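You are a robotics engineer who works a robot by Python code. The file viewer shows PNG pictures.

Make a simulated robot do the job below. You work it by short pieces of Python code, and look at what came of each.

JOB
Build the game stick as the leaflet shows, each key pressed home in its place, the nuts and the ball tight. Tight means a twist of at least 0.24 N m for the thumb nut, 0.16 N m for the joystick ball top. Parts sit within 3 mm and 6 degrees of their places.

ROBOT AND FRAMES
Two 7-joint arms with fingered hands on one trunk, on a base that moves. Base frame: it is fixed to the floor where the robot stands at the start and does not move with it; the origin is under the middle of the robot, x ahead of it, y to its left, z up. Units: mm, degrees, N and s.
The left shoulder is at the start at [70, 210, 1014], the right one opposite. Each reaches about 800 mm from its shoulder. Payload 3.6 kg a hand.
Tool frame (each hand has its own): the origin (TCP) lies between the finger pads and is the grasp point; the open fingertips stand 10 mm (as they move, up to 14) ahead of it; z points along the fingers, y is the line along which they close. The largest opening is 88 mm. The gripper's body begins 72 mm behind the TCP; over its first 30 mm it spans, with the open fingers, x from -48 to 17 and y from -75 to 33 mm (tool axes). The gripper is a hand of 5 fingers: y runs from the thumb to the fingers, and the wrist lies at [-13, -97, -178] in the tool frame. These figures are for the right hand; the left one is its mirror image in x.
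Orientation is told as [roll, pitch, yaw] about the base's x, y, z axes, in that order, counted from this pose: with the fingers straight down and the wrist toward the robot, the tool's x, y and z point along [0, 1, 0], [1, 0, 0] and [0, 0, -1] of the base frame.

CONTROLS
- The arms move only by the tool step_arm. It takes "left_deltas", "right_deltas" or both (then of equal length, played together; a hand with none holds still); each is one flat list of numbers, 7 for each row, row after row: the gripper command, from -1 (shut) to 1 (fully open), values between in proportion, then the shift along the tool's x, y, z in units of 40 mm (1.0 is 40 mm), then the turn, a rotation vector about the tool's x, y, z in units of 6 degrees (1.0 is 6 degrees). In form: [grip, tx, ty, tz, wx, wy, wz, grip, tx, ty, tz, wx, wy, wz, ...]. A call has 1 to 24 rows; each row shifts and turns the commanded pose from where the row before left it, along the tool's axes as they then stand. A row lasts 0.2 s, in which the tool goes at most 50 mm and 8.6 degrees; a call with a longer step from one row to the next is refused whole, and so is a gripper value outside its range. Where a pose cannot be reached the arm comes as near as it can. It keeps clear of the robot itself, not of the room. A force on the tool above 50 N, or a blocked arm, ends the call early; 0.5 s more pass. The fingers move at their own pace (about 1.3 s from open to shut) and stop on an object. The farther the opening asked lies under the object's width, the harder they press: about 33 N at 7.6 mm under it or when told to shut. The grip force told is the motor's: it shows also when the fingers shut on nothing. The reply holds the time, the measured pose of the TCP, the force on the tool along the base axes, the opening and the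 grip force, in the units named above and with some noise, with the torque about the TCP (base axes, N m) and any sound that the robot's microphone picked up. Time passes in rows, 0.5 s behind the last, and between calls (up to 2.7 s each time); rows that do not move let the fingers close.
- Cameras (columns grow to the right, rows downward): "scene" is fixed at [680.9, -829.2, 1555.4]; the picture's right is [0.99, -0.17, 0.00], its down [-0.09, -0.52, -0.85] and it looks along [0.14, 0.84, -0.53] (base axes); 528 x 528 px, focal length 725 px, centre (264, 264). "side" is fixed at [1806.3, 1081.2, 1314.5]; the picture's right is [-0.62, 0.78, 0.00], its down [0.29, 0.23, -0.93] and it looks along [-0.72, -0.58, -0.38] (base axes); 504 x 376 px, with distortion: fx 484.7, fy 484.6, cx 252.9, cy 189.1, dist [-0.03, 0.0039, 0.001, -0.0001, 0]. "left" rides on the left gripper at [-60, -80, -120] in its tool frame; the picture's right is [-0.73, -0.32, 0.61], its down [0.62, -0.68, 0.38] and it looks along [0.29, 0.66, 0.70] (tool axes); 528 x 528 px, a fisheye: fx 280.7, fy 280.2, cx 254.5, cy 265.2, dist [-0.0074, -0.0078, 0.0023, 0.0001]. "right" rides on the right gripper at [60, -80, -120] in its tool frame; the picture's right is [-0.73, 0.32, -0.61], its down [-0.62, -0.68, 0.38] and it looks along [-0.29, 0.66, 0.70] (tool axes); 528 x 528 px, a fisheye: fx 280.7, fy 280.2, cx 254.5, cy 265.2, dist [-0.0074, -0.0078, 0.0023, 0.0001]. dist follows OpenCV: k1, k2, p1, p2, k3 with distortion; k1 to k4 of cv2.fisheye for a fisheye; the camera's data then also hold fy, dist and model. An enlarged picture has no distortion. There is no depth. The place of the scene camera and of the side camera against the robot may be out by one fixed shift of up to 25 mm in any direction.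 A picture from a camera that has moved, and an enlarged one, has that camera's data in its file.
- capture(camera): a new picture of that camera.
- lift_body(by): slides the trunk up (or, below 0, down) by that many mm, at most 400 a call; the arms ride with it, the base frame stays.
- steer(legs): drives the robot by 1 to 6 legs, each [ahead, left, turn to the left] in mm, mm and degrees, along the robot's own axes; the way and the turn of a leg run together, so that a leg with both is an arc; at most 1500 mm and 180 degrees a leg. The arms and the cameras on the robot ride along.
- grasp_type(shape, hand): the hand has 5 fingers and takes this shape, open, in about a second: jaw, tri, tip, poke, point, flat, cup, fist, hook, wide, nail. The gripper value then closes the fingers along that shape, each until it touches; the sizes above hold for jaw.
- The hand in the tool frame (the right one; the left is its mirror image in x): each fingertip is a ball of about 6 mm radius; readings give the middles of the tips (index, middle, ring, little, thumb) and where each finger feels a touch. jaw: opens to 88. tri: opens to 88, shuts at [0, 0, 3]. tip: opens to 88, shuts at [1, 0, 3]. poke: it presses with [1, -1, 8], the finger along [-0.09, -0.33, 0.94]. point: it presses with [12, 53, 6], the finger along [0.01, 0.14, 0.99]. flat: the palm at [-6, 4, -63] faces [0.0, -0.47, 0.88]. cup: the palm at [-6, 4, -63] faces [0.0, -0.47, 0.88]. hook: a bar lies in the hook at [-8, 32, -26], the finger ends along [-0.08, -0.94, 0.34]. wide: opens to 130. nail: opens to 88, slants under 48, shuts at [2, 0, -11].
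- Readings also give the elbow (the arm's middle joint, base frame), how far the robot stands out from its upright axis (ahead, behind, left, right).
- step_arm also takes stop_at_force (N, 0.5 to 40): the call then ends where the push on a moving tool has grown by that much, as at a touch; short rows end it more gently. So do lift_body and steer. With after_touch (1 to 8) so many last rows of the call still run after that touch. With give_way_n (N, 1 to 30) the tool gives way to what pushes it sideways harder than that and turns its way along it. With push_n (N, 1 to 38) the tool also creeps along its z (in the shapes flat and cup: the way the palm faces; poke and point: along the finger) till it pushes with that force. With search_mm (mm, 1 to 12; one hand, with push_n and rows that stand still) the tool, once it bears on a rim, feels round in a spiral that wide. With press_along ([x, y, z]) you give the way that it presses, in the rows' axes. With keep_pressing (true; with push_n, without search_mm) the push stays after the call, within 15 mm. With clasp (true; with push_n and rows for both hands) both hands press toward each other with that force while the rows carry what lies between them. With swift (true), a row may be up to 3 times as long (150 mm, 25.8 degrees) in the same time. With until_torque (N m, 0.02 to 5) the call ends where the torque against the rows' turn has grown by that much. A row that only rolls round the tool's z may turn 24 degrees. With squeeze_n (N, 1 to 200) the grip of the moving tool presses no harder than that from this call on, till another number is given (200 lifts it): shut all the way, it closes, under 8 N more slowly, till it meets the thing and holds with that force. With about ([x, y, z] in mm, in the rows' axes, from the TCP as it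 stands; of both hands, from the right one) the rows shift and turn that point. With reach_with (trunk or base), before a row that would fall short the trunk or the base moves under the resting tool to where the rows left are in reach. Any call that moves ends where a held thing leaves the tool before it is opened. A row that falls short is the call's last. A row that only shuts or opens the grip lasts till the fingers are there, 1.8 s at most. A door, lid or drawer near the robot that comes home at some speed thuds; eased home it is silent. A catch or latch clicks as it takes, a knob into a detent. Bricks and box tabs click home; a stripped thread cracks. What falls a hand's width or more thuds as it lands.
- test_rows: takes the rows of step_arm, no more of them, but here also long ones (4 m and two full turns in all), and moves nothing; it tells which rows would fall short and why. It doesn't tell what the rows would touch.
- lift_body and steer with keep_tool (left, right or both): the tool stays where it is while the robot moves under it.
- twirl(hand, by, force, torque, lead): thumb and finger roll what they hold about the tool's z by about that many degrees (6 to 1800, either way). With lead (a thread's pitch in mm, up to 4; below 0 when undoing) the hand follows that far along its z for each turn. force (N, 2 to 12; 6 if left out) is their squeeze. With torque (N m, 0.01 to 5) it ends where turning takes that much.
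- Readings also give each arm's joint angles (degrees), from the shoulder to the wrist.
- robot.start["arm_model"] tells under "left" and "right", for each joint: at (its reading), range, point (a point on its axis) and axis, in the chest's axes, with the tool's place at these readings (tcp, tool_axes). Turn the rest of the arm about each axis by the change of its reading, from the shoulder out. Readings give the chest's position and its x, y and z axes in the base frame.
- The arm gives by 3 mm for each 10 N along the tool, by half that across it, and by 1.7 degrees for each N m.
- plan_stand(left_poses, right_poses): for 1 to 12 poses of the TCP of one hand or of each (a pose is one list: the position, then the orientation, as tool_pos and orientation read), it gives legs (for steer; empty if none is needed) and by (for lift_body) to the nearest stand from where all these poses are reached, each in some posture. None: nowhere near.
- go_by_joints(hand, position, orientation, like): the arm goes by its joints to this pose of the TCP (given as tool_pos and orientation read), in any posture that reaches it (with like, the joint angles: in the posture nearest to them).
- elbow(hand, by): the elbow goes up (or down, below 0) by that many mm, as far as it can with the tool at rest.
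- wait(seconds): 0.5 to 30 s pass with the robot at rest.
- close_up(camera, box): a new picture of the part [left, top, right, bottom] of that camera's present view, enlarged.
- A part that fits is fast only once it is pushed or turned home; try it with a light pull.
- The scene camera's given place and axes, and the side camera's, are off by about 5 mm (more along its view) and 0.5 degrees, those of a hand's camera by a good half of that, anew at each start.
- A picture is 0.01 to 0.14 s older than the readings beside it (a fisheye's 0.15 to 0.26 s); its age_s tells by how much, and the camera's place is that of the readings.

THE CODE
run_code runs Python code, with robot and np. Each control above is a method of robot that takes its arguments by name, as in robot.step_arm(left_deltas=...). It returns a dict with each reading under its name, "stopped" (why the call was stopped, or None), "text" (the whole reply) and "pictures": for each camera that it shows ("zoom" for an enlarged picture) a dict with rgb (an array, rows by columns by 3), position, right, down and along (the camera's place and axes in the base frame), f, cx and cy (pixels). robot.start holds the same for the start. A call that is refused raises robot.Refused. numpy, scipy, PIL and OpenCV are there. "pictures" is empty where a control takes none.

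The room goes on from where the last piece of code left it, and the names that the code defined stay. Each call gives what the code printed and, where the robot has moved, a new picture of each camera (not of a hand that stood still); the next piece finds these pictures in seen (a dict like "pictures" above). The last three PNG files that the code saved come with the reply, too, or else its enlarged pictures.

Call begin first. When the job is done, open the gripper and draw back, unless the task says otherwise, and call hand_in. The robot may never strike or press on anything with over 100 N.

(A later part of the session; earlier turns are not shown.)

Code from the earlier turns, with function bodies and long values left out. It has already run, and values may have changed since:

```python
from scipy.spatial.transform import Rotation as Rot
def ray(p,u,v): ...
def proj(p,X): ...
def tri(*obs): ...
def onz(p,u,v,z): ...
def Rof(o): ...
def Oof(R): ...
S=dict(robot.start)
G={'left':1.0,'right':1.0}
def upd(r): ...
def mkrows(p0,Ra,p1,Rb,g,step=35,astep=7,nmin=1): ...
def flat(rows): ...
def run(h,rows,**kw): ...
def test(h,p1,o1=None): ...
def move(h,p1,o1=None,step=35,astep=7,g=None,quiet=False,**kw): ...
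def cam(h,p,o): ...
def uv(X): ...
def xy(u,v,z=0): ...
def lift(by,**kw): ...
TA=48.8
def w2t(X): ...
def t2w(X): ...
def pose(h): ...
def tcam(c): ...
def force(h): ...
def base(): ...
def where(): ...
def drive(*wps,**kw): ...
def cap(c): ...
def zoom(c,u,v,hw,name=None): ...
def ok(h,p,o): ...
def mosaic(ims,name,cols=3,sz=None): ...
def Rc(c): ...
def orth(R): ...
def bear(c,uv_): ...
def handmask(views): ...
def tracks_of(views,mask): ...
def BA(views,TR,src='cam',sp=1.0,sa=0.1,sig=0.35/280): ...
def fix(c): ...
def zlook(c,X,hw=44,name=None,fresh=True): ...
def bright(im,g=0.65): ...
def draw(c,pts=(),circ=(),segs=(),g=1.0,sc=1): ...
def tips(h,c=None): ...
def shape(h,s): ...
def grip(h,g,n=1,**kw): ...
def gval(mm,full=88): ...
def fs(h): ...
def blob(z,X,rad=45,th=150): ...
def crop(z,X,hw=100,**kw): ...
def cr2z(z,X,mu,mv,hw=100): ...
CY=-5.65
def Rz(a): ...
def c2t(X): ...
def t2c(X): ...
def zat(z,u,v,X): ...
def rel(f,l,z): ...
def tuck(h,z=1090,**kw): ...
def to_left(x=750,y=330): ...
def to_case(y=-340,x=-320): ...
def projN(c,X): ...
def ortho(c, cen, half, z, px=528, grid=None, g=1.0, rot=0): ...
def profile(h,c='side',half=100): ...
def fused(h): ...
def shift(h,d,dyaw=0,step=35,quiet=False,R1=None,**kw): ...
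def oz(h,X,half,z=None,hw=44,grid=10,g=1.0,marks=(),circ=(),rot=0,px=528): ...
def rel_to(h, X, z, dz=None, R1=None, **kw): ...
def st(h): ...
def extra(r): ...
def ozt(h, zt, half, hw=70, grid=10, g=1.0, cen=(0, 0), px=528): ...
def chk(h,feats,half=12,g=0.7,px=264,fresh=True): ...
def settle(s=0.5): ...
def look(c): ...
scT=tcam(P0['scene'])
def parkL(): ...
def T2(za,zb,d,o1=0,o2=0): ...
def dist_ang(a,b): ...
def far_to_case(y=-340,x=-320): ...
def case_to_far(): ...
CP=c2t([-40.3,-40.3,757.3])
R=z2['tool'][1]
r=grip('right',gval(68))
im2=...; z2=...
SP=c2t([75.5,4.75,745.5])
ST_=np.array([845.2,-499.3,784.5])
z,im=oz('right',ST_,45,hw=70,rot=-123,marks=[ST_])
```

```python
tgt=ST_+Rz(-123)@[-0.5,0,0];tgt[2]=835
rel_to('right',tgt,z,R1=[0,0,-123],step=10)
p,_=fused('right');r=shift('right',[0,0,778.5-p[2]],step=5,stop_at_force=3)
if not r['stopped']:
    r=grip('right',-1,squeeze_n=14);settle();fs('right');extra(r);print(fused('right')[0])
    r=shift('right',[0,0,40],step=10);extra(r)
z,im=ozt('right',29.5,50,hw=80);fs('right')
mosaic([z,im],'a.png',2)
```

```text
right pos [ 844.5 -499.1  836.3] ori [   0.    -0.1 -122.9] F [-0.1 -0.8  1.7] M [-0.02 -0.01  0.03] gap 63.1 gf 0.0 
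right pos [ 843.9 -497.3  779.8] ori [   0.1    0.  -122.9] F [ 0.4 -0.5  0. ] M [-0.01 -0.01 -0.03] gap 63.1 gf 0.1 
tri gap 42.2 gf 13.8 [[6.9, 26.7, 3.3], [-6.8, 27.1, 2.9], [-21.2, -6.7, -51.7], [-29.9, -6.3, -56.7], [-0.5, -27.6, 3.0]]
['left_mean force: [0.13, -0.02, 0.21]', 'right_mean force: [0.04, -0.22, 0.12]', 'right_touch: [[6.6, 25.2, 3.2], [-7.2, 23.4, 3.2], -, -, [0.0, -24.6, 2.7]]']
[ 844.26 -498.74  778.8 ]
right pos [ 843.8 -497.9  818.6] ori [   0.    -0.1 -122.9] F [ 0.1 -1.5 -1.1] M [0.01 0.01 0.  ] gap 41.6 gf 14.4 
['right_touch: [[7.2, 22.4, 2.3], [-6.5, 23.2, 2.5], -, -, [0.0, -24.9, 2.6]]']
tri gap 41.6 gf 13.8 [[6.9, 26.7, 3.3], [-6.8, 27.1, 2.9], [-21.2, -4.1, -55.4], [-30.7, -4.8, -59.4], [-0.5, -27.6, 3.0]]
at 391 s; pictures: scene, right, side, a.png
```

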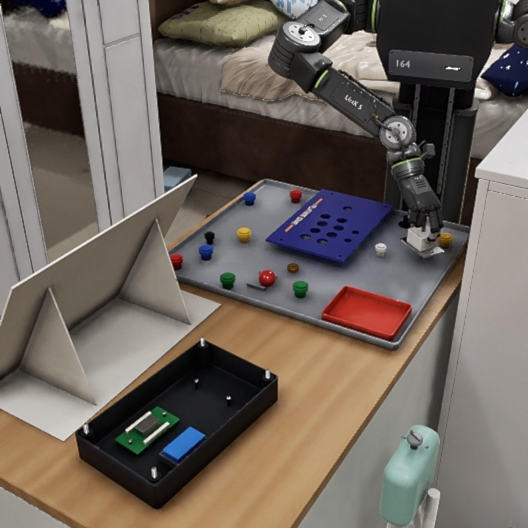

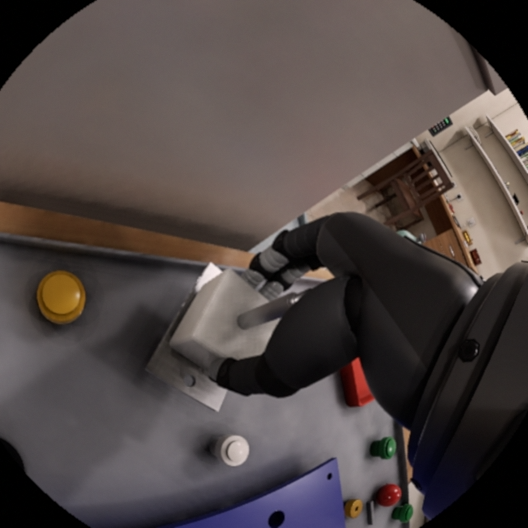

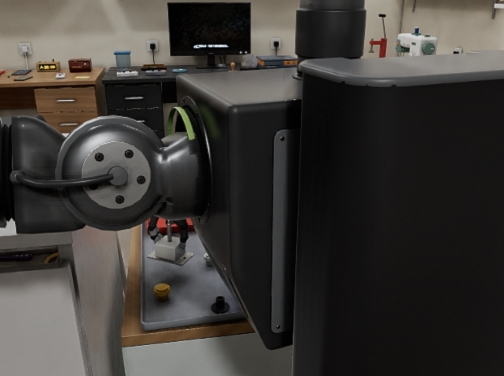

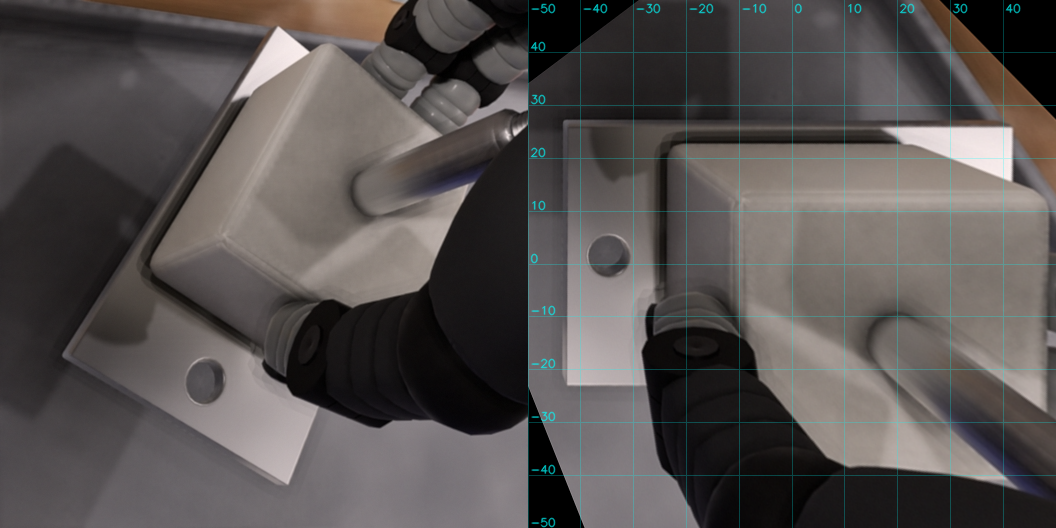

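```python
move('right',[850,-480,920]);move('right',[860,-380,1010],[0,0,-140])
tuck('right')
far_to_case()
move('right',[SP[0]-30,SP[1]-40,950],[0,0,84.35])
move('right',[SP[0],SP[1]-0,850],[0,0,84.35])
z,im=ozt('right',29.5,50,hw=80);fs('right')
z2,im2=oz('right',SP+[0,0,18.2],50,hw=70,g=0.6,rot=84.35,marks=[c2t([75.5,38.7,0]),c2t([75.5,-29.2,0])])
print(z2['tool'][1].T@(SP-z2['tool'][0]),Oof(z2['tool'][1]))
mosaic([im,im2],'a.png',2)
```

```text
right pos [ 851.4 -478.3  919.1] ori [   0.1   -0.1 -123. ] F [ 0.4  0.3 -1.3] M [-0.01  0.   -0.02] gap 41.3 gf 13.9 
right pos [ 861.1 -382.5 1010.3] ori [   0.1    0.1 -140.3] F [ 1.  -0.4 -1.1] M [-0.01  0.02 -0.02] gap 41.3 gf 13.8 
right pos [ 873.2 -213.6 1091.2] ori [   0.    -0.2 -168.1] F [ 0.1  0.2 -2.4] M [ 0.01 -0.03  0.02] gap 40.3 gf 13.8 
base [1397.  406.] heading -89.1 chest z 1145.9 stop None
base [572. 405.] heading -90.5 chest z 1147.0 stop stopped in leg 2: the held thing left the tool; the commanded pose is now the measured one
base [202. 404.] heading -91.1 chest z 1145.6 stop stopped in leg 2: the robot was blocked (base on something outside, ahead, 0.04 m up); the commanded pose is now the measured one
base [109. 267.] heading 1.0 chest z 1147.5 stop stopped in leg 2: the robot was blocked (the scanner: something stands in the base's way); the commanded pose is now the measured one
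right pos [ 335.  -281.1 1009.9] ori [-0.9 -1.8 61.6] F [-3.   0.4  9.7] M [ 0.05  0.03 -0.01] gap 0.1 gf 7.4 STOP stopped in row 14 (right hand): the force on the tool passed its limit at 53 N (the readings are from after th
right pos [ 334.5 -291.4 1008.1] ori [-1.9 -2.3 64. ] F [ 1.7 -0.6  6.4] M [ 0.07 -0.    0.  ] gap 0.1 gf 13.8 STOP stopped in row 3 (right hand): the force on the tool passed its limit at 60 N (the readings are from after the
tri gap 0.1 gf 14.3 [[5.6, 7.1, 4.5], [-8.0, -4.9, -1.4], [-21.2, -2.9, -54.5], [-30.8, -5.0, -58.8], [1.7, 3.1, -0.4]]
[ 21.83 -98.7  257.92] [-1.72 -2.22 64.09]
at 439 s; hardest force stop 60 N; pictures: scene, right, left, side, a.png
```

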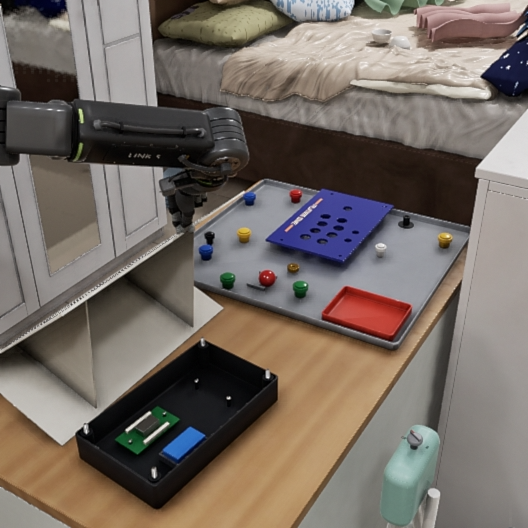

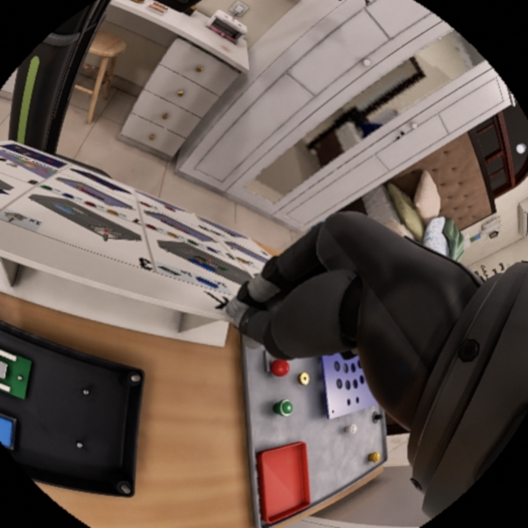

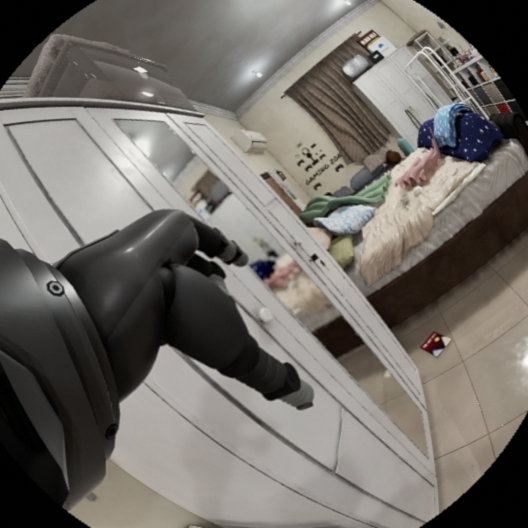

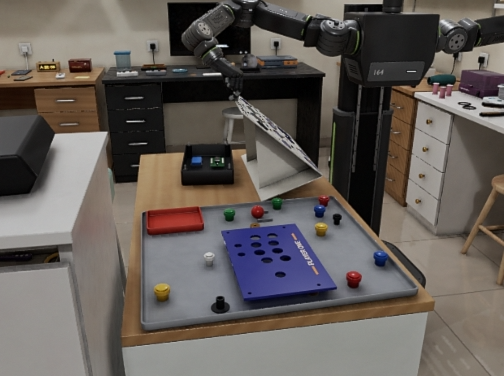

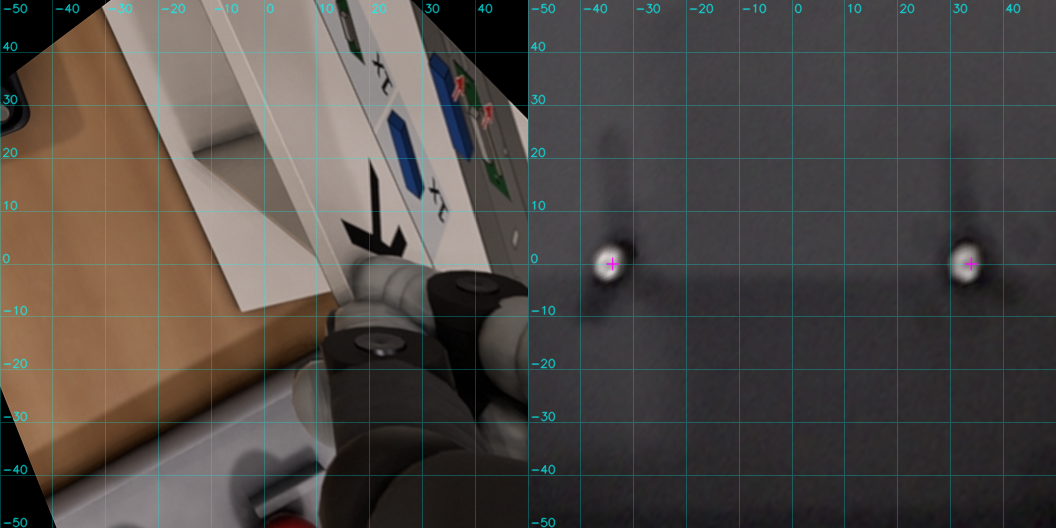

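```python
class Halt(Exception): pass
_drive0=drive
def drive(*wps,**kw):
    r=_drive0(*wps,**kw)
    if r['stopped']: raise Halt(r['stopped'])
    return r
def run(h,rows,**kw):
    r=None
    for i in range(0,len(rows),24):
        r=upd(robot.step_arm(**{h+'_deltas':flat(rows[i:i+24])},**kw))
        if r['stopped']:
            if not('as much as was asked' in r['stopped'] and 'stop_at_force' in kw):
                st(h);raise Halt(r['stopped'])
            break
    return r
p,R=pose('right');piv=np.array([p[0],-219,742]);d=p-piv;rad=np.hypot(d[1],d[2]);a0=np.arctan2(d[1],d[2]);print(rad,np.degrees(a0))
rows=[];prev=p.copy()
for k in range(1,14):
    a=a0+np.radians(1.0*k);q=piv+np.array([0,(rad+0.25*k)*np.sin(a),(rad+0.25*k)*np.cos(a)]);rows.append([G['right'],*(R.T@(q-prev)/40),0,0,0]);prev=q
r=run('right',rows,stop_at_force=10);st('right');extra(r)
```

```text
275.897130869807 -15.235825108053218
right pos [ 336.4 -228.  1016.6] ori [-1.4 -2.1 64. ] F [-0.4  0.3  0.5] M [-0.02  0.01  0.01] gap 0.1 gf 14.0 
['stops so far: 4, the hardest at 60 N']
at 443 s; pictures: scene, right, side
```

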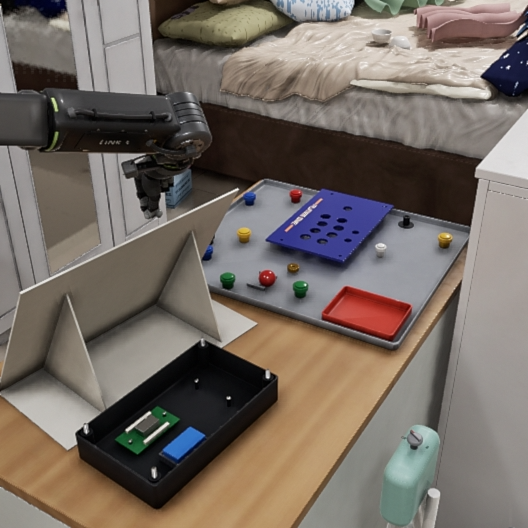

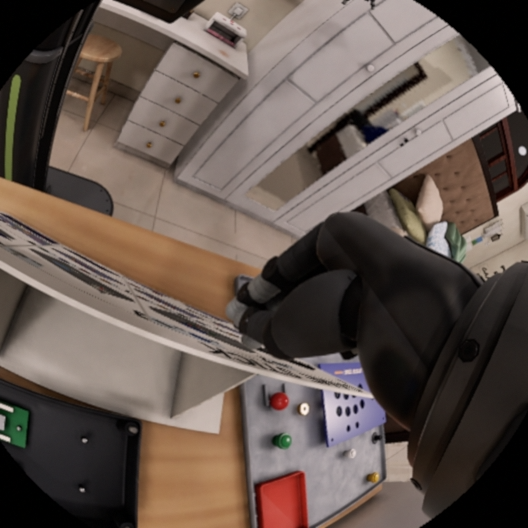

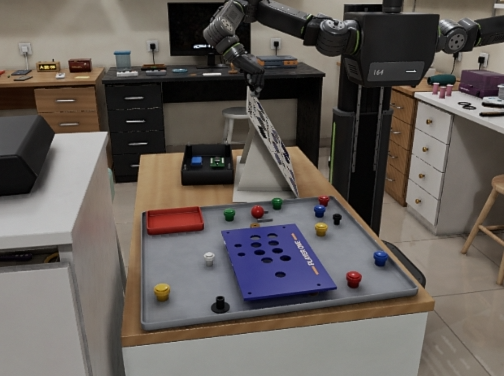

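```python
shift('right',[0,20,90]);grip('right',1.0)
s1=look('scene')
zsc=742+15  # the scene camera reads about 15 mm high
LF0=[onz(scT,221,305,zsc),onz(scT,63,440,zsc)];LF1=[onz(s1,258,323,zsc),onz(s1,71,449,zsc)]
print(LF0,LF1)
b,a=base();print(test('right',[480,120,1100],[0,20,40])[:200])
move('right',[480,120,1100],[0,20,40])
r_=look('right')
```

```text
right pos [ 336.3 -207.6 1107.5] ori [-1.4 -2.  64.1] F [0.8 0.  0.4] M [ 0.01 -0.01 -0.01] gap 0.1 gf 13.9 
[array([ 501.13, -226.62,  757.  ]), array([  84.68, -224.28,  757.  ])] [array([ 488.97, -317.83,  757.  ]), array([  77.59, -247.58,  757.  ])]
every row is in reach
right fingertips at the last pose, as now bent (base frame): [[510.0, 567.0, 1081.0], [525.0, 569.0, 1080.0], [538.0, 533.0, 1145.0], [548.0, 535.0, 1152.0], [516.0, 476.0, 1116.
right pos [ 477.1  121.2 1101.3] ori [ 0.  20.2 40. ] F [0.5 0.7 0. ] M [-0.01  0.01 -0.02] gap 81.5 gf 0.1
at 456 s; pictures: scene, right, side
```

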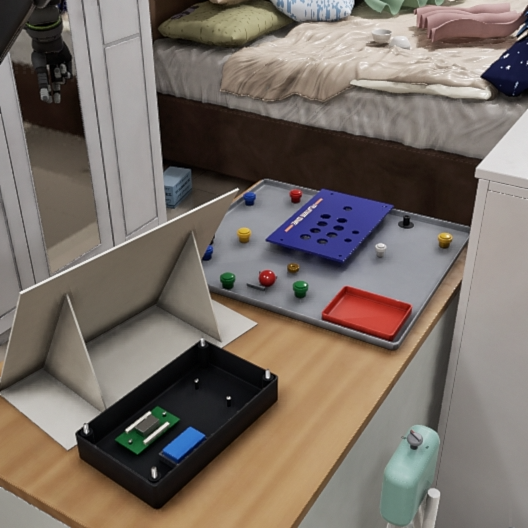

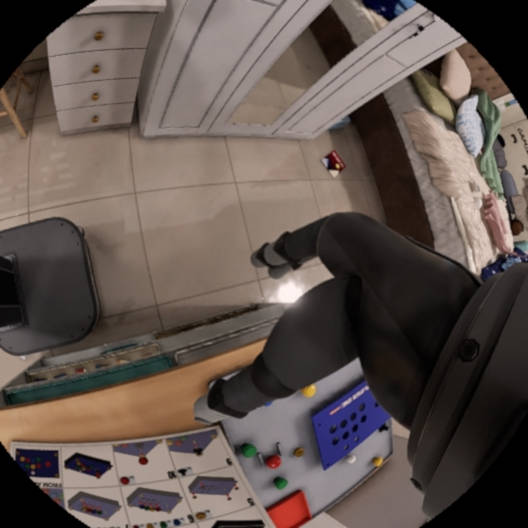

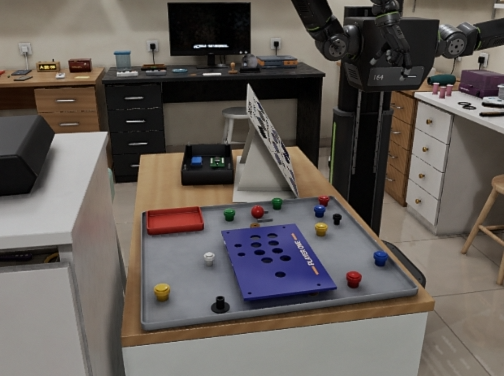

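```python
z=zoom('right',60,345,60)
z=zoom('right',130,330,130)
```

```text
at 458 s; pictures: 545_zoom.png, 546_zoom.png
```

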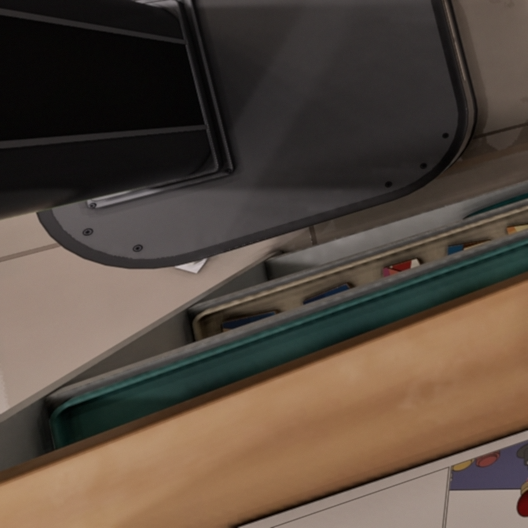

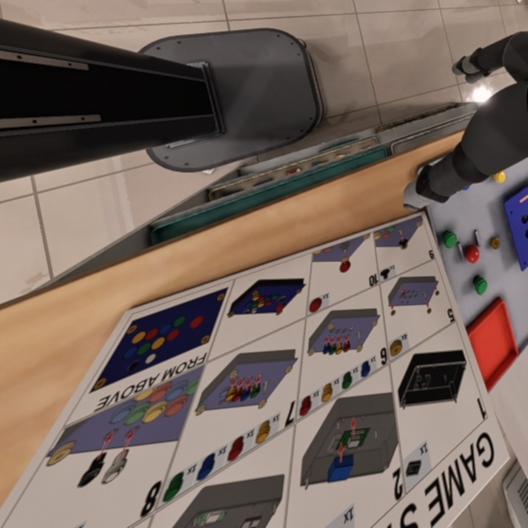

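```python
print(onz(r_,30,360,0),onz(r_,30,360,30));where()
drive(('m',200,380),stop_at_force=20)
r_=look('right');z=zoom('right',50,380,50)
```

```text
[-62.6   -8.03   0.  ] [-50.98  -4.25  30.  ]
base [109. 267.] heading 1.0 chest z 1147.3 stop None
base [200. 380.] heading 1.3 chest z 1147.0 stop None
at 464 s; pictures: scene, right, left, side, 550_zoom.png
```

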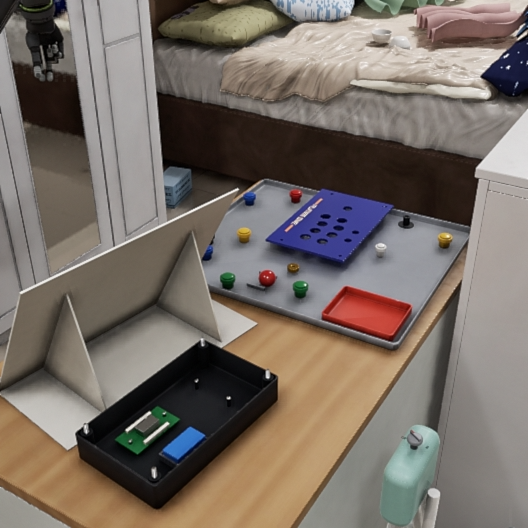

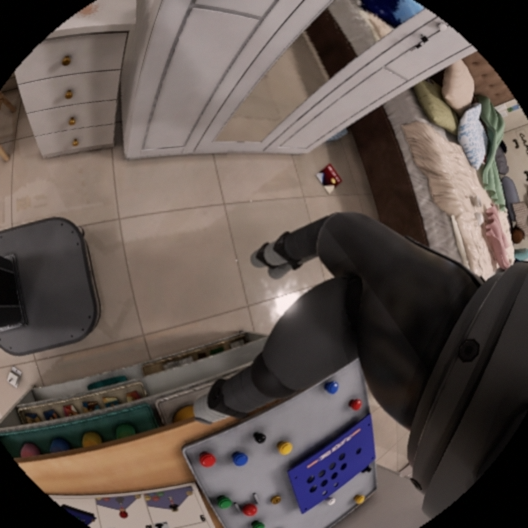

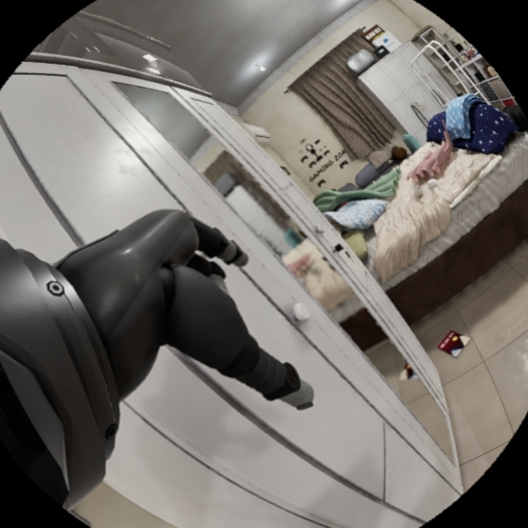

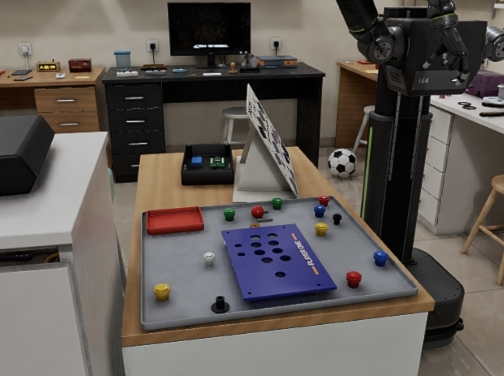

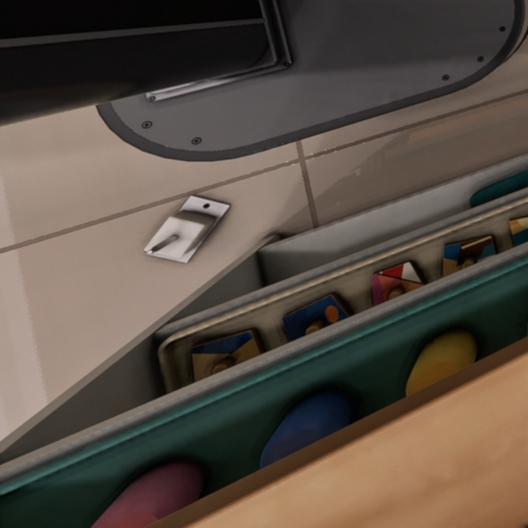

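```python
Q=[onz(z,u,v,3) for u,v in[(191,194),(231,203),(186,263),(143,252)]];print(Q,np.mean(Q,0),dist_ang(Q[2],Q[1]),dist_ang(Q[3],Q[0]))
print('table foot',onz(z,268,285,0),onz(z,262,248,100))
print('wardrobe',[onz(r_,u,v,0).round() for u,v in[(126,157),(300,152),(42,157),(113,148),(5,162)]])
```

```text
[array([-79.45,  89.75,   3.  ]), array([-40.55,  57.77,   3.  ]), array([-98.22,  -8.97,   3.  ]), array([-137.  ,   27.56,    3.  ])] [-88.81  41.53   3.  ] (88.2, 49.2) (84.7, 47.2)
table foot [-20.66 -85.77   0.  ] [ 23.22  -3.89 100.  ]
wardrobe [array([638., 923.,   0.]), array([1688.,  928.,    0.]), array([214., 997.,   0.]), array([578., 982.,   0.]), array([   6., 1018.,    0.])]
at 464 s; pictures: none, as the robot has not moved
```

```python
tuck('right')
drive(('m',200,420),('t',-42));drive(('t',-42),('m',100,500),('m',-345,500))
drive(('t',-42),('m',-345,475))
r_=look('right');FS=np.array([-89,42,39.])
z=zlook('right',FS,44,fresh=False);print(S['trunk travel left (down, up)'])
```

```text
right pos [ 644.2  189.2 1091.9] ori [-0.2  0.   1.5] F [-0.4  0.6  0.4] M [ 0.03 -0.   -0.03] gap 81.5 gf 0.0 
base [199. 418.] heading -42.1 chest z 1147.4 stop None
base [-336.  508.] heading -41.8 chest z 1146.5 stop None
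base [-343.  469.] heading -42.1 chest z 1148.4 stop None
[-683.0, 257.0]
at 480 s; pictures: scene, right, left, side, 558_zoom.png
```

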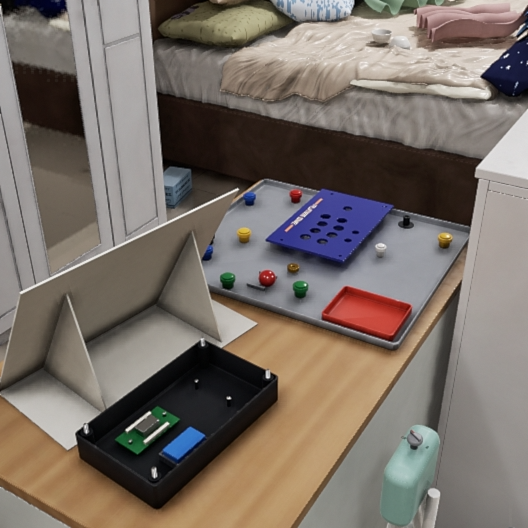

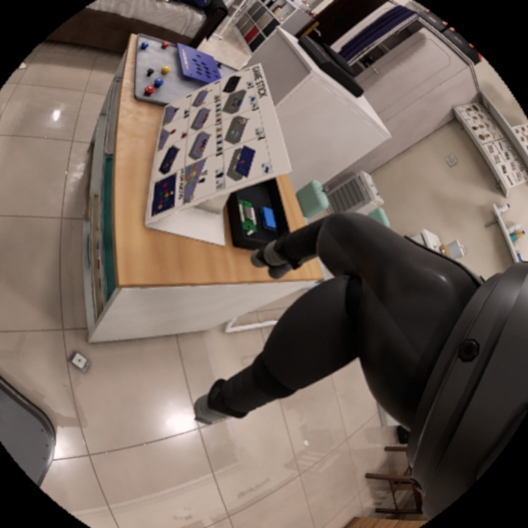

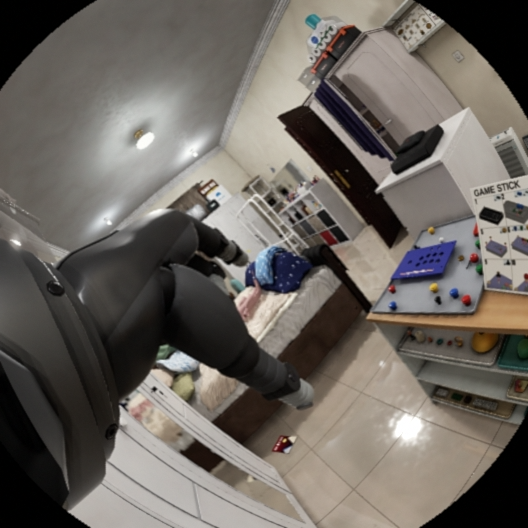

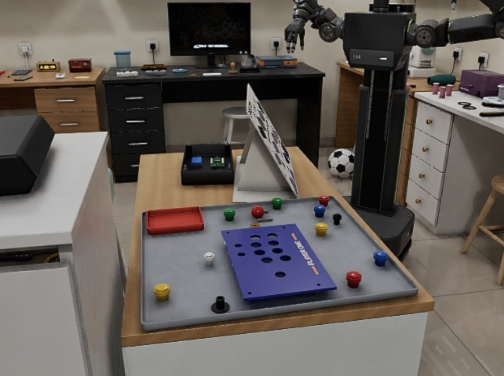

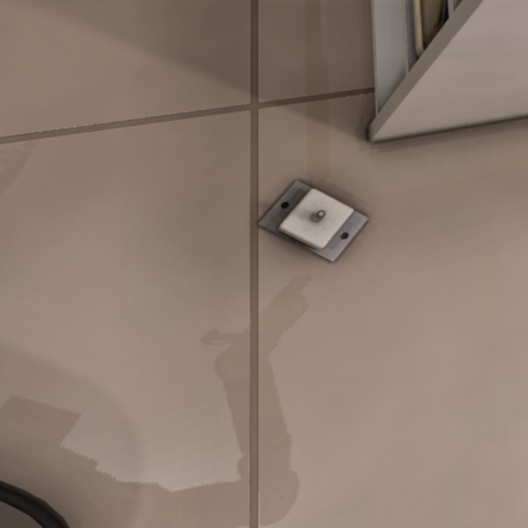

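```python
Q=[onz(z,u,v,3) for u,v in[(298,179),(369,218),(333,262),(258,224)]];print(np.mean(Q,0),dist_ang(Q[1],Q[0]),dist_ang(Q[2],Q[3]),'table foot',onz(z,369,139,0))
FS=np.array([*np.mean(Q,0)[:2],39.])
def lift(by,**kw):
    r=upd(robot.lift_body(by=by,**kw));print('chest',S['chest position'][2],r['stopped'])
    if r['stopped']: raise Halt(r['stopped'])
lift(-400,stop_at_force=15);lift(-200,stop_at_force=15)
shape('right','jaw')
print(test('right',[FS[0],FS[1],30],[0,0,-42])[:200])
move('right',[FS[0]-25,FS[1]+20,200],[0,0,-42],g=gval(62),stop_at_force=15)
z,im=oz('right',FS,45,hw=50,rot=-42,marks=[FS]);print(z['tool'][0],Oof(z['tool'][1]));fs('right')
mosaic([z,im],'a.png',2)
```

```text
[-82.33  42.56   3.  ] (84.5, 47.9) (83.9, 48.7) table foot [-4.19 -8.43  0.  ]
chest 747.3 None
chest 548.2 None
jaw [[5.3, 46.4, 3.5], [-9.0, 49.8, 3.0], [-22.9, 42.0, 1.8], [-35.9, 38.6, -11.6], [0.3, -50.0, 0.6]] 81.5
right hand would fall short: row 6, 7, 8, 9, 10 (row 6: joint 1, 2 at its end (1 is at the shoulder); short by 19.0 mm and 0.0 degrees; another posture of the arm reaches the last pose; with reach_wit
right pos [-113.2   57.3  240.9] ori [ -0.1   0.  -41.8] F [-0.3 -0.4  0.1] M [ 0.   -0.04  0.03] gap 62.4 gf 0.0 
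[-112.97   57.5   241.21] [ -0.21  -0.   -41.75]
jaw gap 62.4 gf 0.1 [[5.7, 37.3, 4.2], [-8.8, 37.1, 1.9], [-23.2, 38.2, -0.6], [-36.2, 37.4, -10.9], [-0.3, -36.8, 2.0]]
at 533 s; pictures: scene, right, left, side, a.png
```

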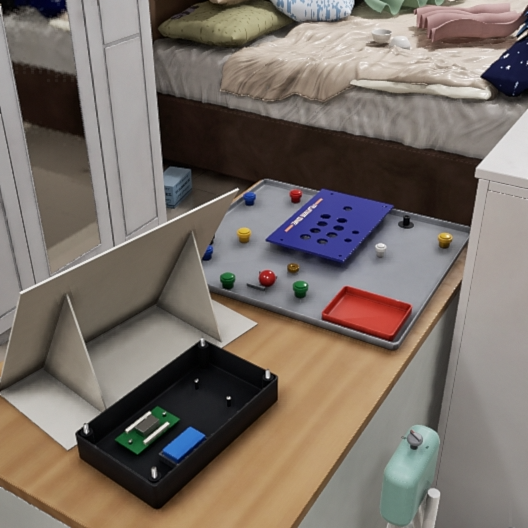

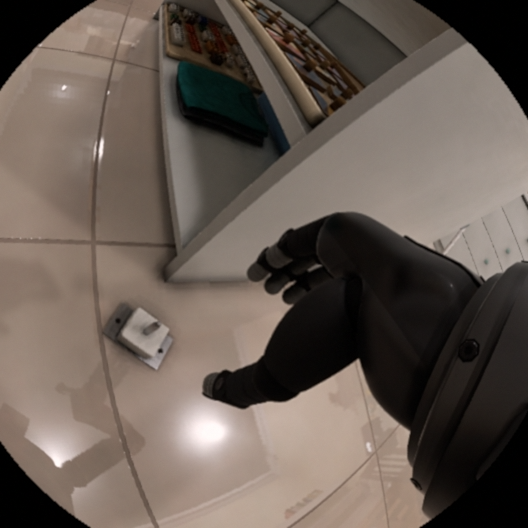

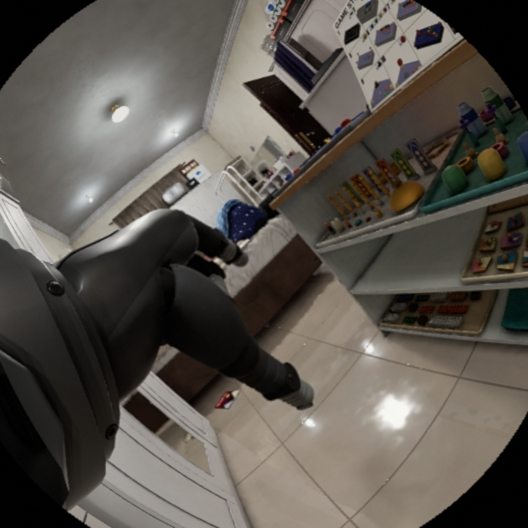

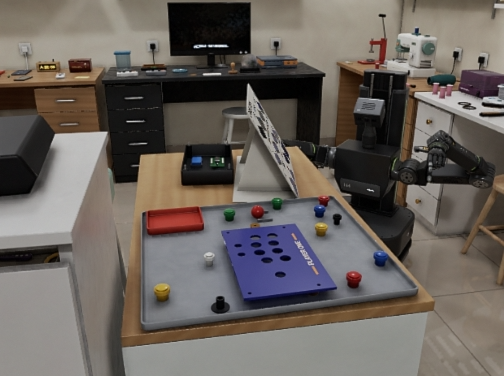

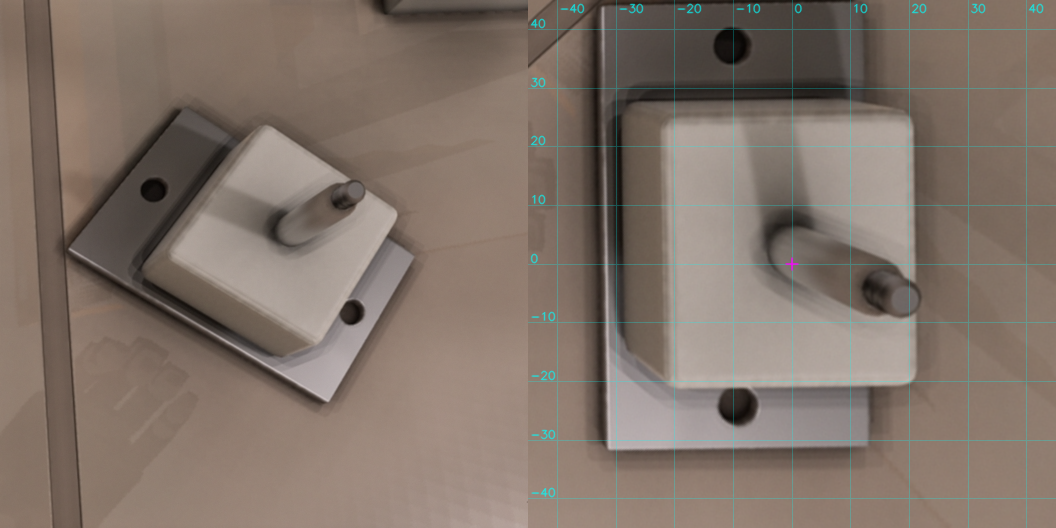

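```python
def move(h,p1,o1=None,step=35,astep=7,g=None,quiet=False,check=True,**kw):
    if g is not None: G[h]=g
    p0,Ra=pose(h);p1=np.array(p1,float);Rb=Ra if o1 is None else (Rof(o1) if np.ndim(o1)==1 else o1)
    big=np.linalg.norm(p1-p0)>15 or Rot.from_matrix(Ra.T@Rb).magnitude()>0.1
    if check and big:
        t=test(h,p1,Rb)
        if not t.startswith('every row'): raise Halt(t.split('\n')[0])
    r=run(h,mkrows(p0,Ra,p1,Rb,G[h],step,astep),**kw)
    if not quiet: st(h)
    if not r['stopped'] and 'push_n' not in kw and np.linalg.norm(pose(h)[0]-p1)>9: st(h);raise Halt('fell short '+r['text'][-300:])
    return r
print(S['right_joint angles'],w2t(S['right_elbow']),S['trunk travel left (down, up)'])
FS=FS+Rz(-42)@[-0.3,2.3,0]
print(test('right',[FS[0],FS[1],30],[0,0,-41.5]).split('\n')[0])
r=upd(robot.elbow(hand='right',by=-150));print(S['right_joint angles'],w2t(S['right_elbow']));st('right')
print(test('right',[FS[0],FS[1],30],[0,0,-41.5]).split('\n')[0])
```

```text
[-66.4, 146.4, 33.6, 129.4, 31.2, -56.1, 121.3] [-350.13  -17.85  629.8 ] [-83.0, 857.0]
right hand would fall short: row 1, 2, 3, 4, 5 (row 1: joint 1, 2 at its end (1 is at the shoulder); short by 42.0 mm and 0.0 degrees; another posture of the arm reaches the last pose; with reach_with the robot looks for a place from which the rows are in reach)
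[-66.4, 146.4, 33.6, 129.4, 31.2, -56.1, 121.3] [-350.13  -17.85  629.8 ]
right pos [-113.6   57.2  240.7] ori [ -0.2   0.  -41.7] F [-0.3 -0.7 -0.1] M [-0.01 -0.01  0.  ] gap 62.4 gf 0.1 
right hand would fall short: row 1, 2, 3, 4, 5 (row 1: joint 1, 2 at its end (1 is at the shoulder); short by 42.0 mm and 0.0 degrees; another posture of the arm reaches the last pose; with reach_with the robot looks for a place from which the rows are in reach)
at 533 s; pictures: scene, side
```

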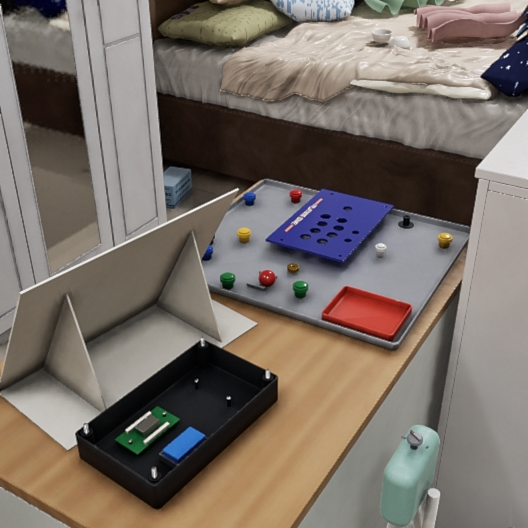

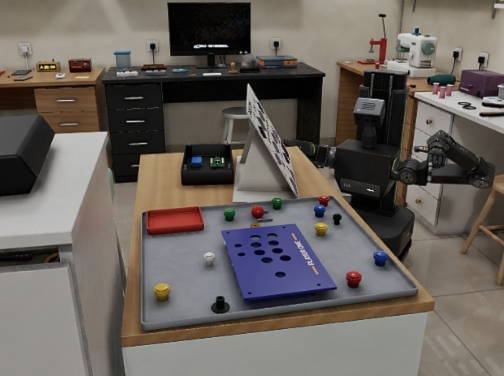

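```python
move('right',[-290,-60,470],[0,0,-42]);print(S['right_joint angles'])
def gbj(h,p,o,like=None):
    kw={} if like is None else dict(like=[float(x) for x in like])
    r=upd(robot.go_by_joints(hand=h,position=[float(x) for x in t2w(p)],orientation=[float(o[0]),float(o[1]),float(o[2]+TA)],**kw));st(h);print(S[h+'_joint angles'])
    if r['stopped']: raise Halt(r['stopped'])
gbj('right',[-290,-60,450],[0,0,-42],like=[120,55,-105,120,80,-75,60])
print(test('right',[FS[0],FS[1],30],[0,0,-41.5]).split('\n')[0])
```

```text
right pos [-288.7  -59.9  469.7] ori [  0.3   0.1 -42.1] F [-0.4 -0.1  0.1] M [-0.01  0.   -0.03] gap 62.4 gf 0.0 
[19.6, 130.6, -19.9, 132.2, 100.8, -36.1, 35.9]
right pos [-290.4  -59.5  451.1] ori [ -0.2   0.2 -42.1] F [-0.8 -0.4 -0.4] M [ 0.    0.01 -0.01] gap 62.4 gf 0.1 
[58.1, 101.5, -43.5, 133.8, 82.4, -67.0, 39.1]
every row is in reach
at 538 s; pictures: scene, right, side
```

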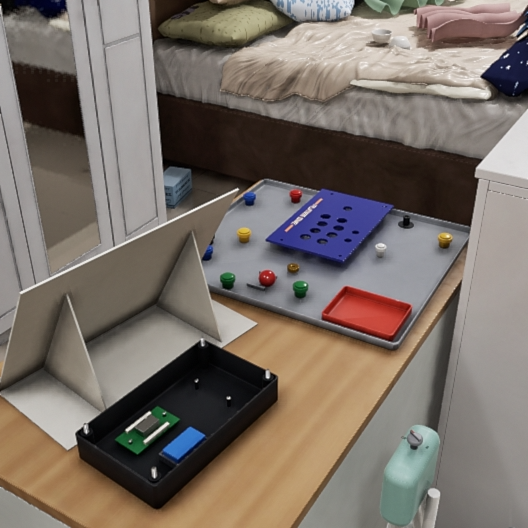

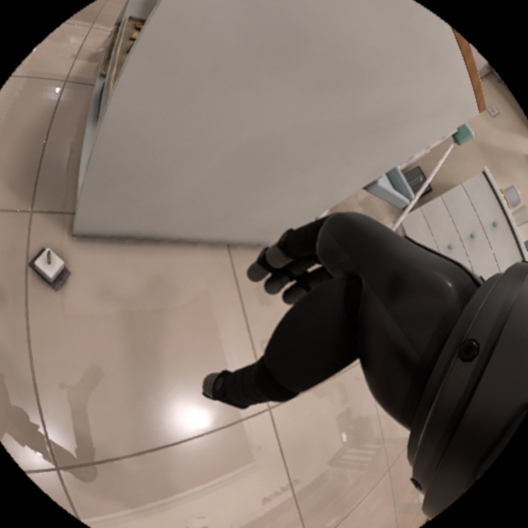

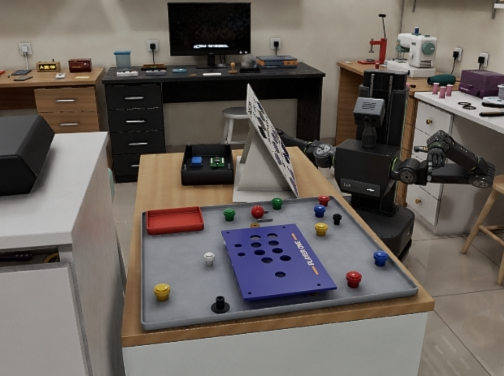

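```python
lift(-60)
move('right',[-150,60,330],[0,0,-41.5]);print(S['right_joint angles'])
move('right',[FS[0]-10,FS[1]+10,190],[0,0,-41.5]);print(S['right_joint angles'])
move('right',[FS[0]+3,FS[1]+3,110],[0,0,-41.5],step=20);print(S['right_joint angles'])
z,im=oz('right',FS,45,hw=70,rot=-41.5,marks=[FS]);print(z['tool'][0],Oof(z['tool'][1]));fs('right')
mosaic([z,im],'a.png',2)
```

```text
chest 486.6 None
right pos [-150.2   62.3  332.6] ori [  0.1   0.2 -41.7] F [0.1 0.2 0.3] M [ 0.03 -0.02  0.03] gap 62.4 gf 0.1 
[102.3, 61.9, -97.1, 141.8, 60.0, -81.7, 82.6]
right pos [-91.   53.7 189.2] ori [  0.   -0.2 -41.1] F [-0.2 -0.3 -0.7] M [-0.01  0.    0.  ] gap 62.4 gf 0.1 
[92.6, 46.1, -117.9, 125.6, 35.1, -67.3, 97.0]
right pos [-75.6  49.2 110.4] ori [ -0.   -0.1 -41.6] F [ 0.3 -0.3 -0.7] M [ 0.02  0.02 -0.01] gap 62.4 gf 0.0 
[83.4, 40.1, -120.7, 114.3, 26.4, -62.0, 101.8]
[-75.54  48.59 110.  ] [  0.    -0.1  -41.62]
jaw gap 62.4 gf 0.1 [[5.7, 37.3, 4.2], [-8.8, 37.1, 1.9], [-23.2, 38.2, -0.6], [-36.2, 37.4, -10.9], [-0.3, -36.8, 2.0]]
at 544 s; pictures: scene, right, left, side, a.png
```

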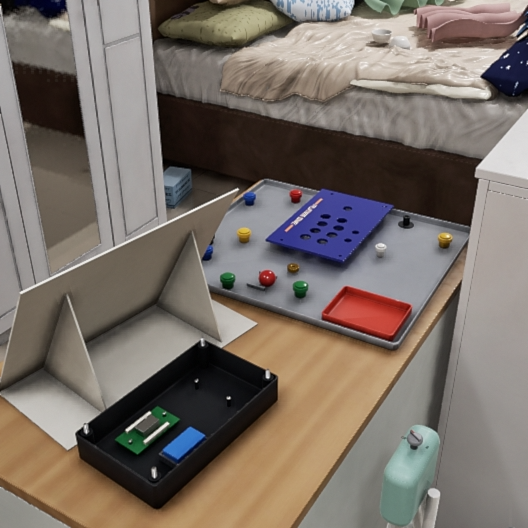

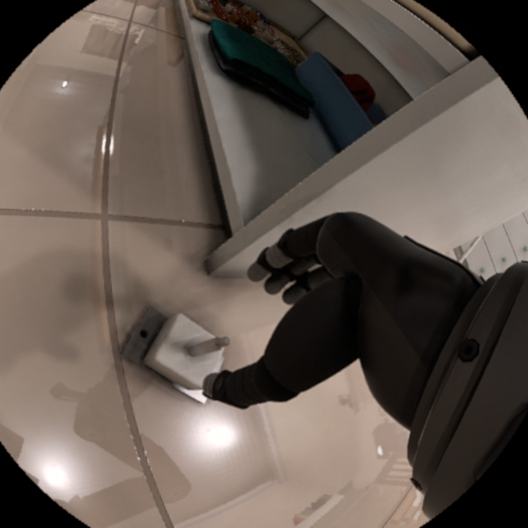

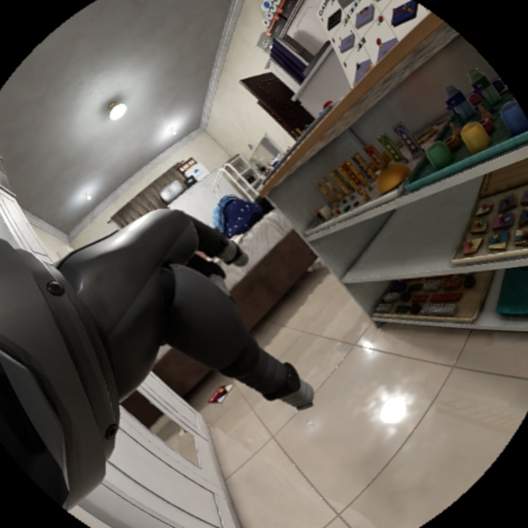

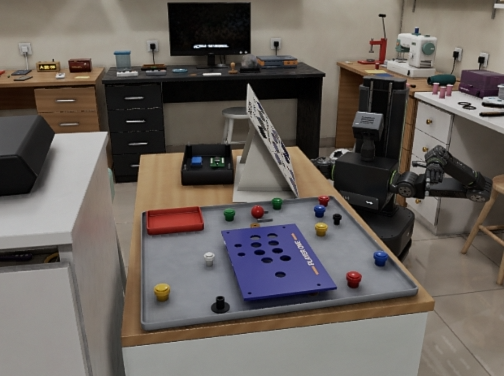

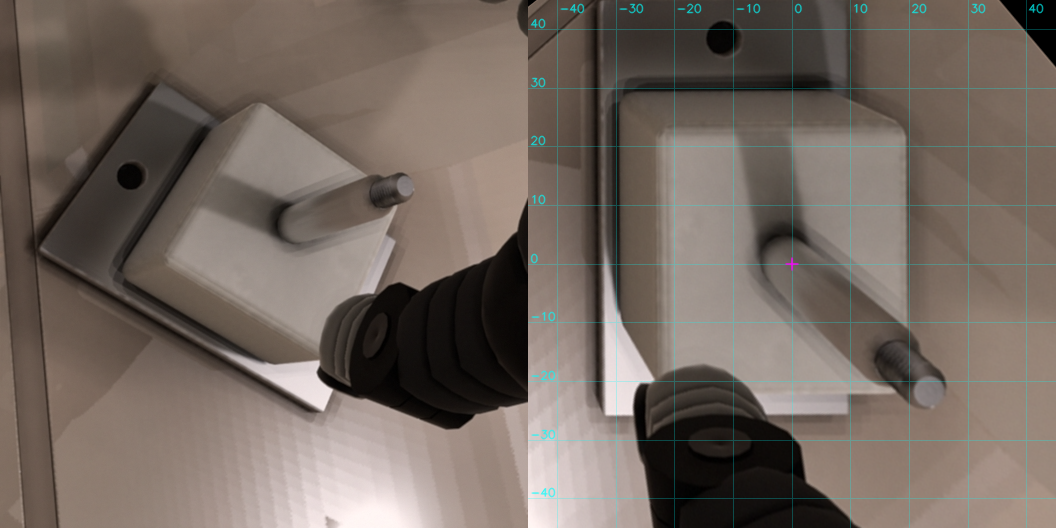

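```python
tgt=FS+Rz(-41.5)@[-0.8,0.3+5,0];tgt[2]=95
rel_to('right',tgt,z,R1=[0,0,-41.3],step=10)
p,_=fused('right');r=shift('right',[0,0,26-p[2]],step=5,stop_at_force=3)
if r['stopped']: shift('right',[0,0,3])
r=grip('right',-1,squeeze_n=22);settle();fs('right');extra(r);print(fused('right')[0])
r=shift('right',[0,0,12],step=6)
ims=[]
for i in range(3):
    z,im=ozt('right',22.5,50,hw=80);fs('right');ims.append(im)
    if i<2: r=upd(robot.wait(seconds=10));extra(r)
mosaic(ims,'a.png',3)
```

```text
right pos [-79.   47.3  96. ] ori [  0.    0.  -41.2] F [-0.4  0.2 -0.6] M [-0.02 -0.01 -0.01] gap 62.4 gf 0.0 
right pos [-78.7  46.8  26.3] ori [  0.    0.  -41.2] F [0.9 0.  0. ] M [-0.02 -0.01  0.  ] gap 62.4 gf 0.0 
jaw gap 34.0 gf 21.9 [[3.9, 25.7, 3.3], [-9.7, 24.6, 3.0], [-22.8, 25.0, 0.4], [-36.9, 20.9, -9.9], [1.6, -26.3, 2.8]]
['left_mean force: [0.01, 0.11, -0.06]', 'right_mean force: [-0.03, -0.09, 0.02]', 'right_touch: [[5.1, 21.9, 3.3], [-9.0, 21.3, 3.0], [-23.6, 21.3, 0.3], -, [0.1, -22.6, 2.3]]', 'stops so far: 4, the hardest at 60 N']
[-77.73  46.55  26.09]
right pos [-78.1  46.7  38.4] ori [  0.    0.  -41.2] F [ 0.7  0.9 -2.5] M [ 0.01 -0.01 -0.04] gap 33.3 gf 22.2 
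jaw gap 33.2 gf 22.1 [[3.1, 23.9, 2.2], [-10.9, 24.1, 2.8], [-23.4, 23.1, 0.4], [-35.9, 20.0, -10.5], [0.1, -25.6, 3.0]]
['left_mean force: [-0.04, -0.06, 0.0]', 'right_mean force: [0.02, -0.1, -1.44]', 'right_touch: [[4.0, 21.6, 1.7], [-9.9, 20.8, 3.0], [-23.5, 20.3, 0.4], -, [0.0, -23.0, 1.7]]', 'stops so far: 4, the hardest at 60 N']
jaw gap 32.8 gf 22.0 [[3.1, 23.9, 2.2], [-10.9, 24.1, 2.8], [-23.4, 23.1, 0.4], [-35.9, 20.0, -10.5], [0.4, -26.2, 2.4]]
['left_mean force: [-0.09, 0.03, 0.0]', 'right_mean force: [0.06, 0.02, -1.33]', 'right_touch: [[4.0, 21.4, 2.7], [-9.9, 20.5, 2.8], [-23.4, 20.5, 1.3], -, [0.2, -23.8, 1.9]]', 'stops so far: 4, the hardest at 60 N']
jaw gap 32.8 gf 22.3 [[3.1, 23.9, 2.2], [-10.9, 24.1, 2.8], [-23.4, 23.1, 0.4], [-35.9, 20.0, -10.5], [0.4, -26.2, 2.4]]
at 574 s; pictures: scene, right, side, a.png
```

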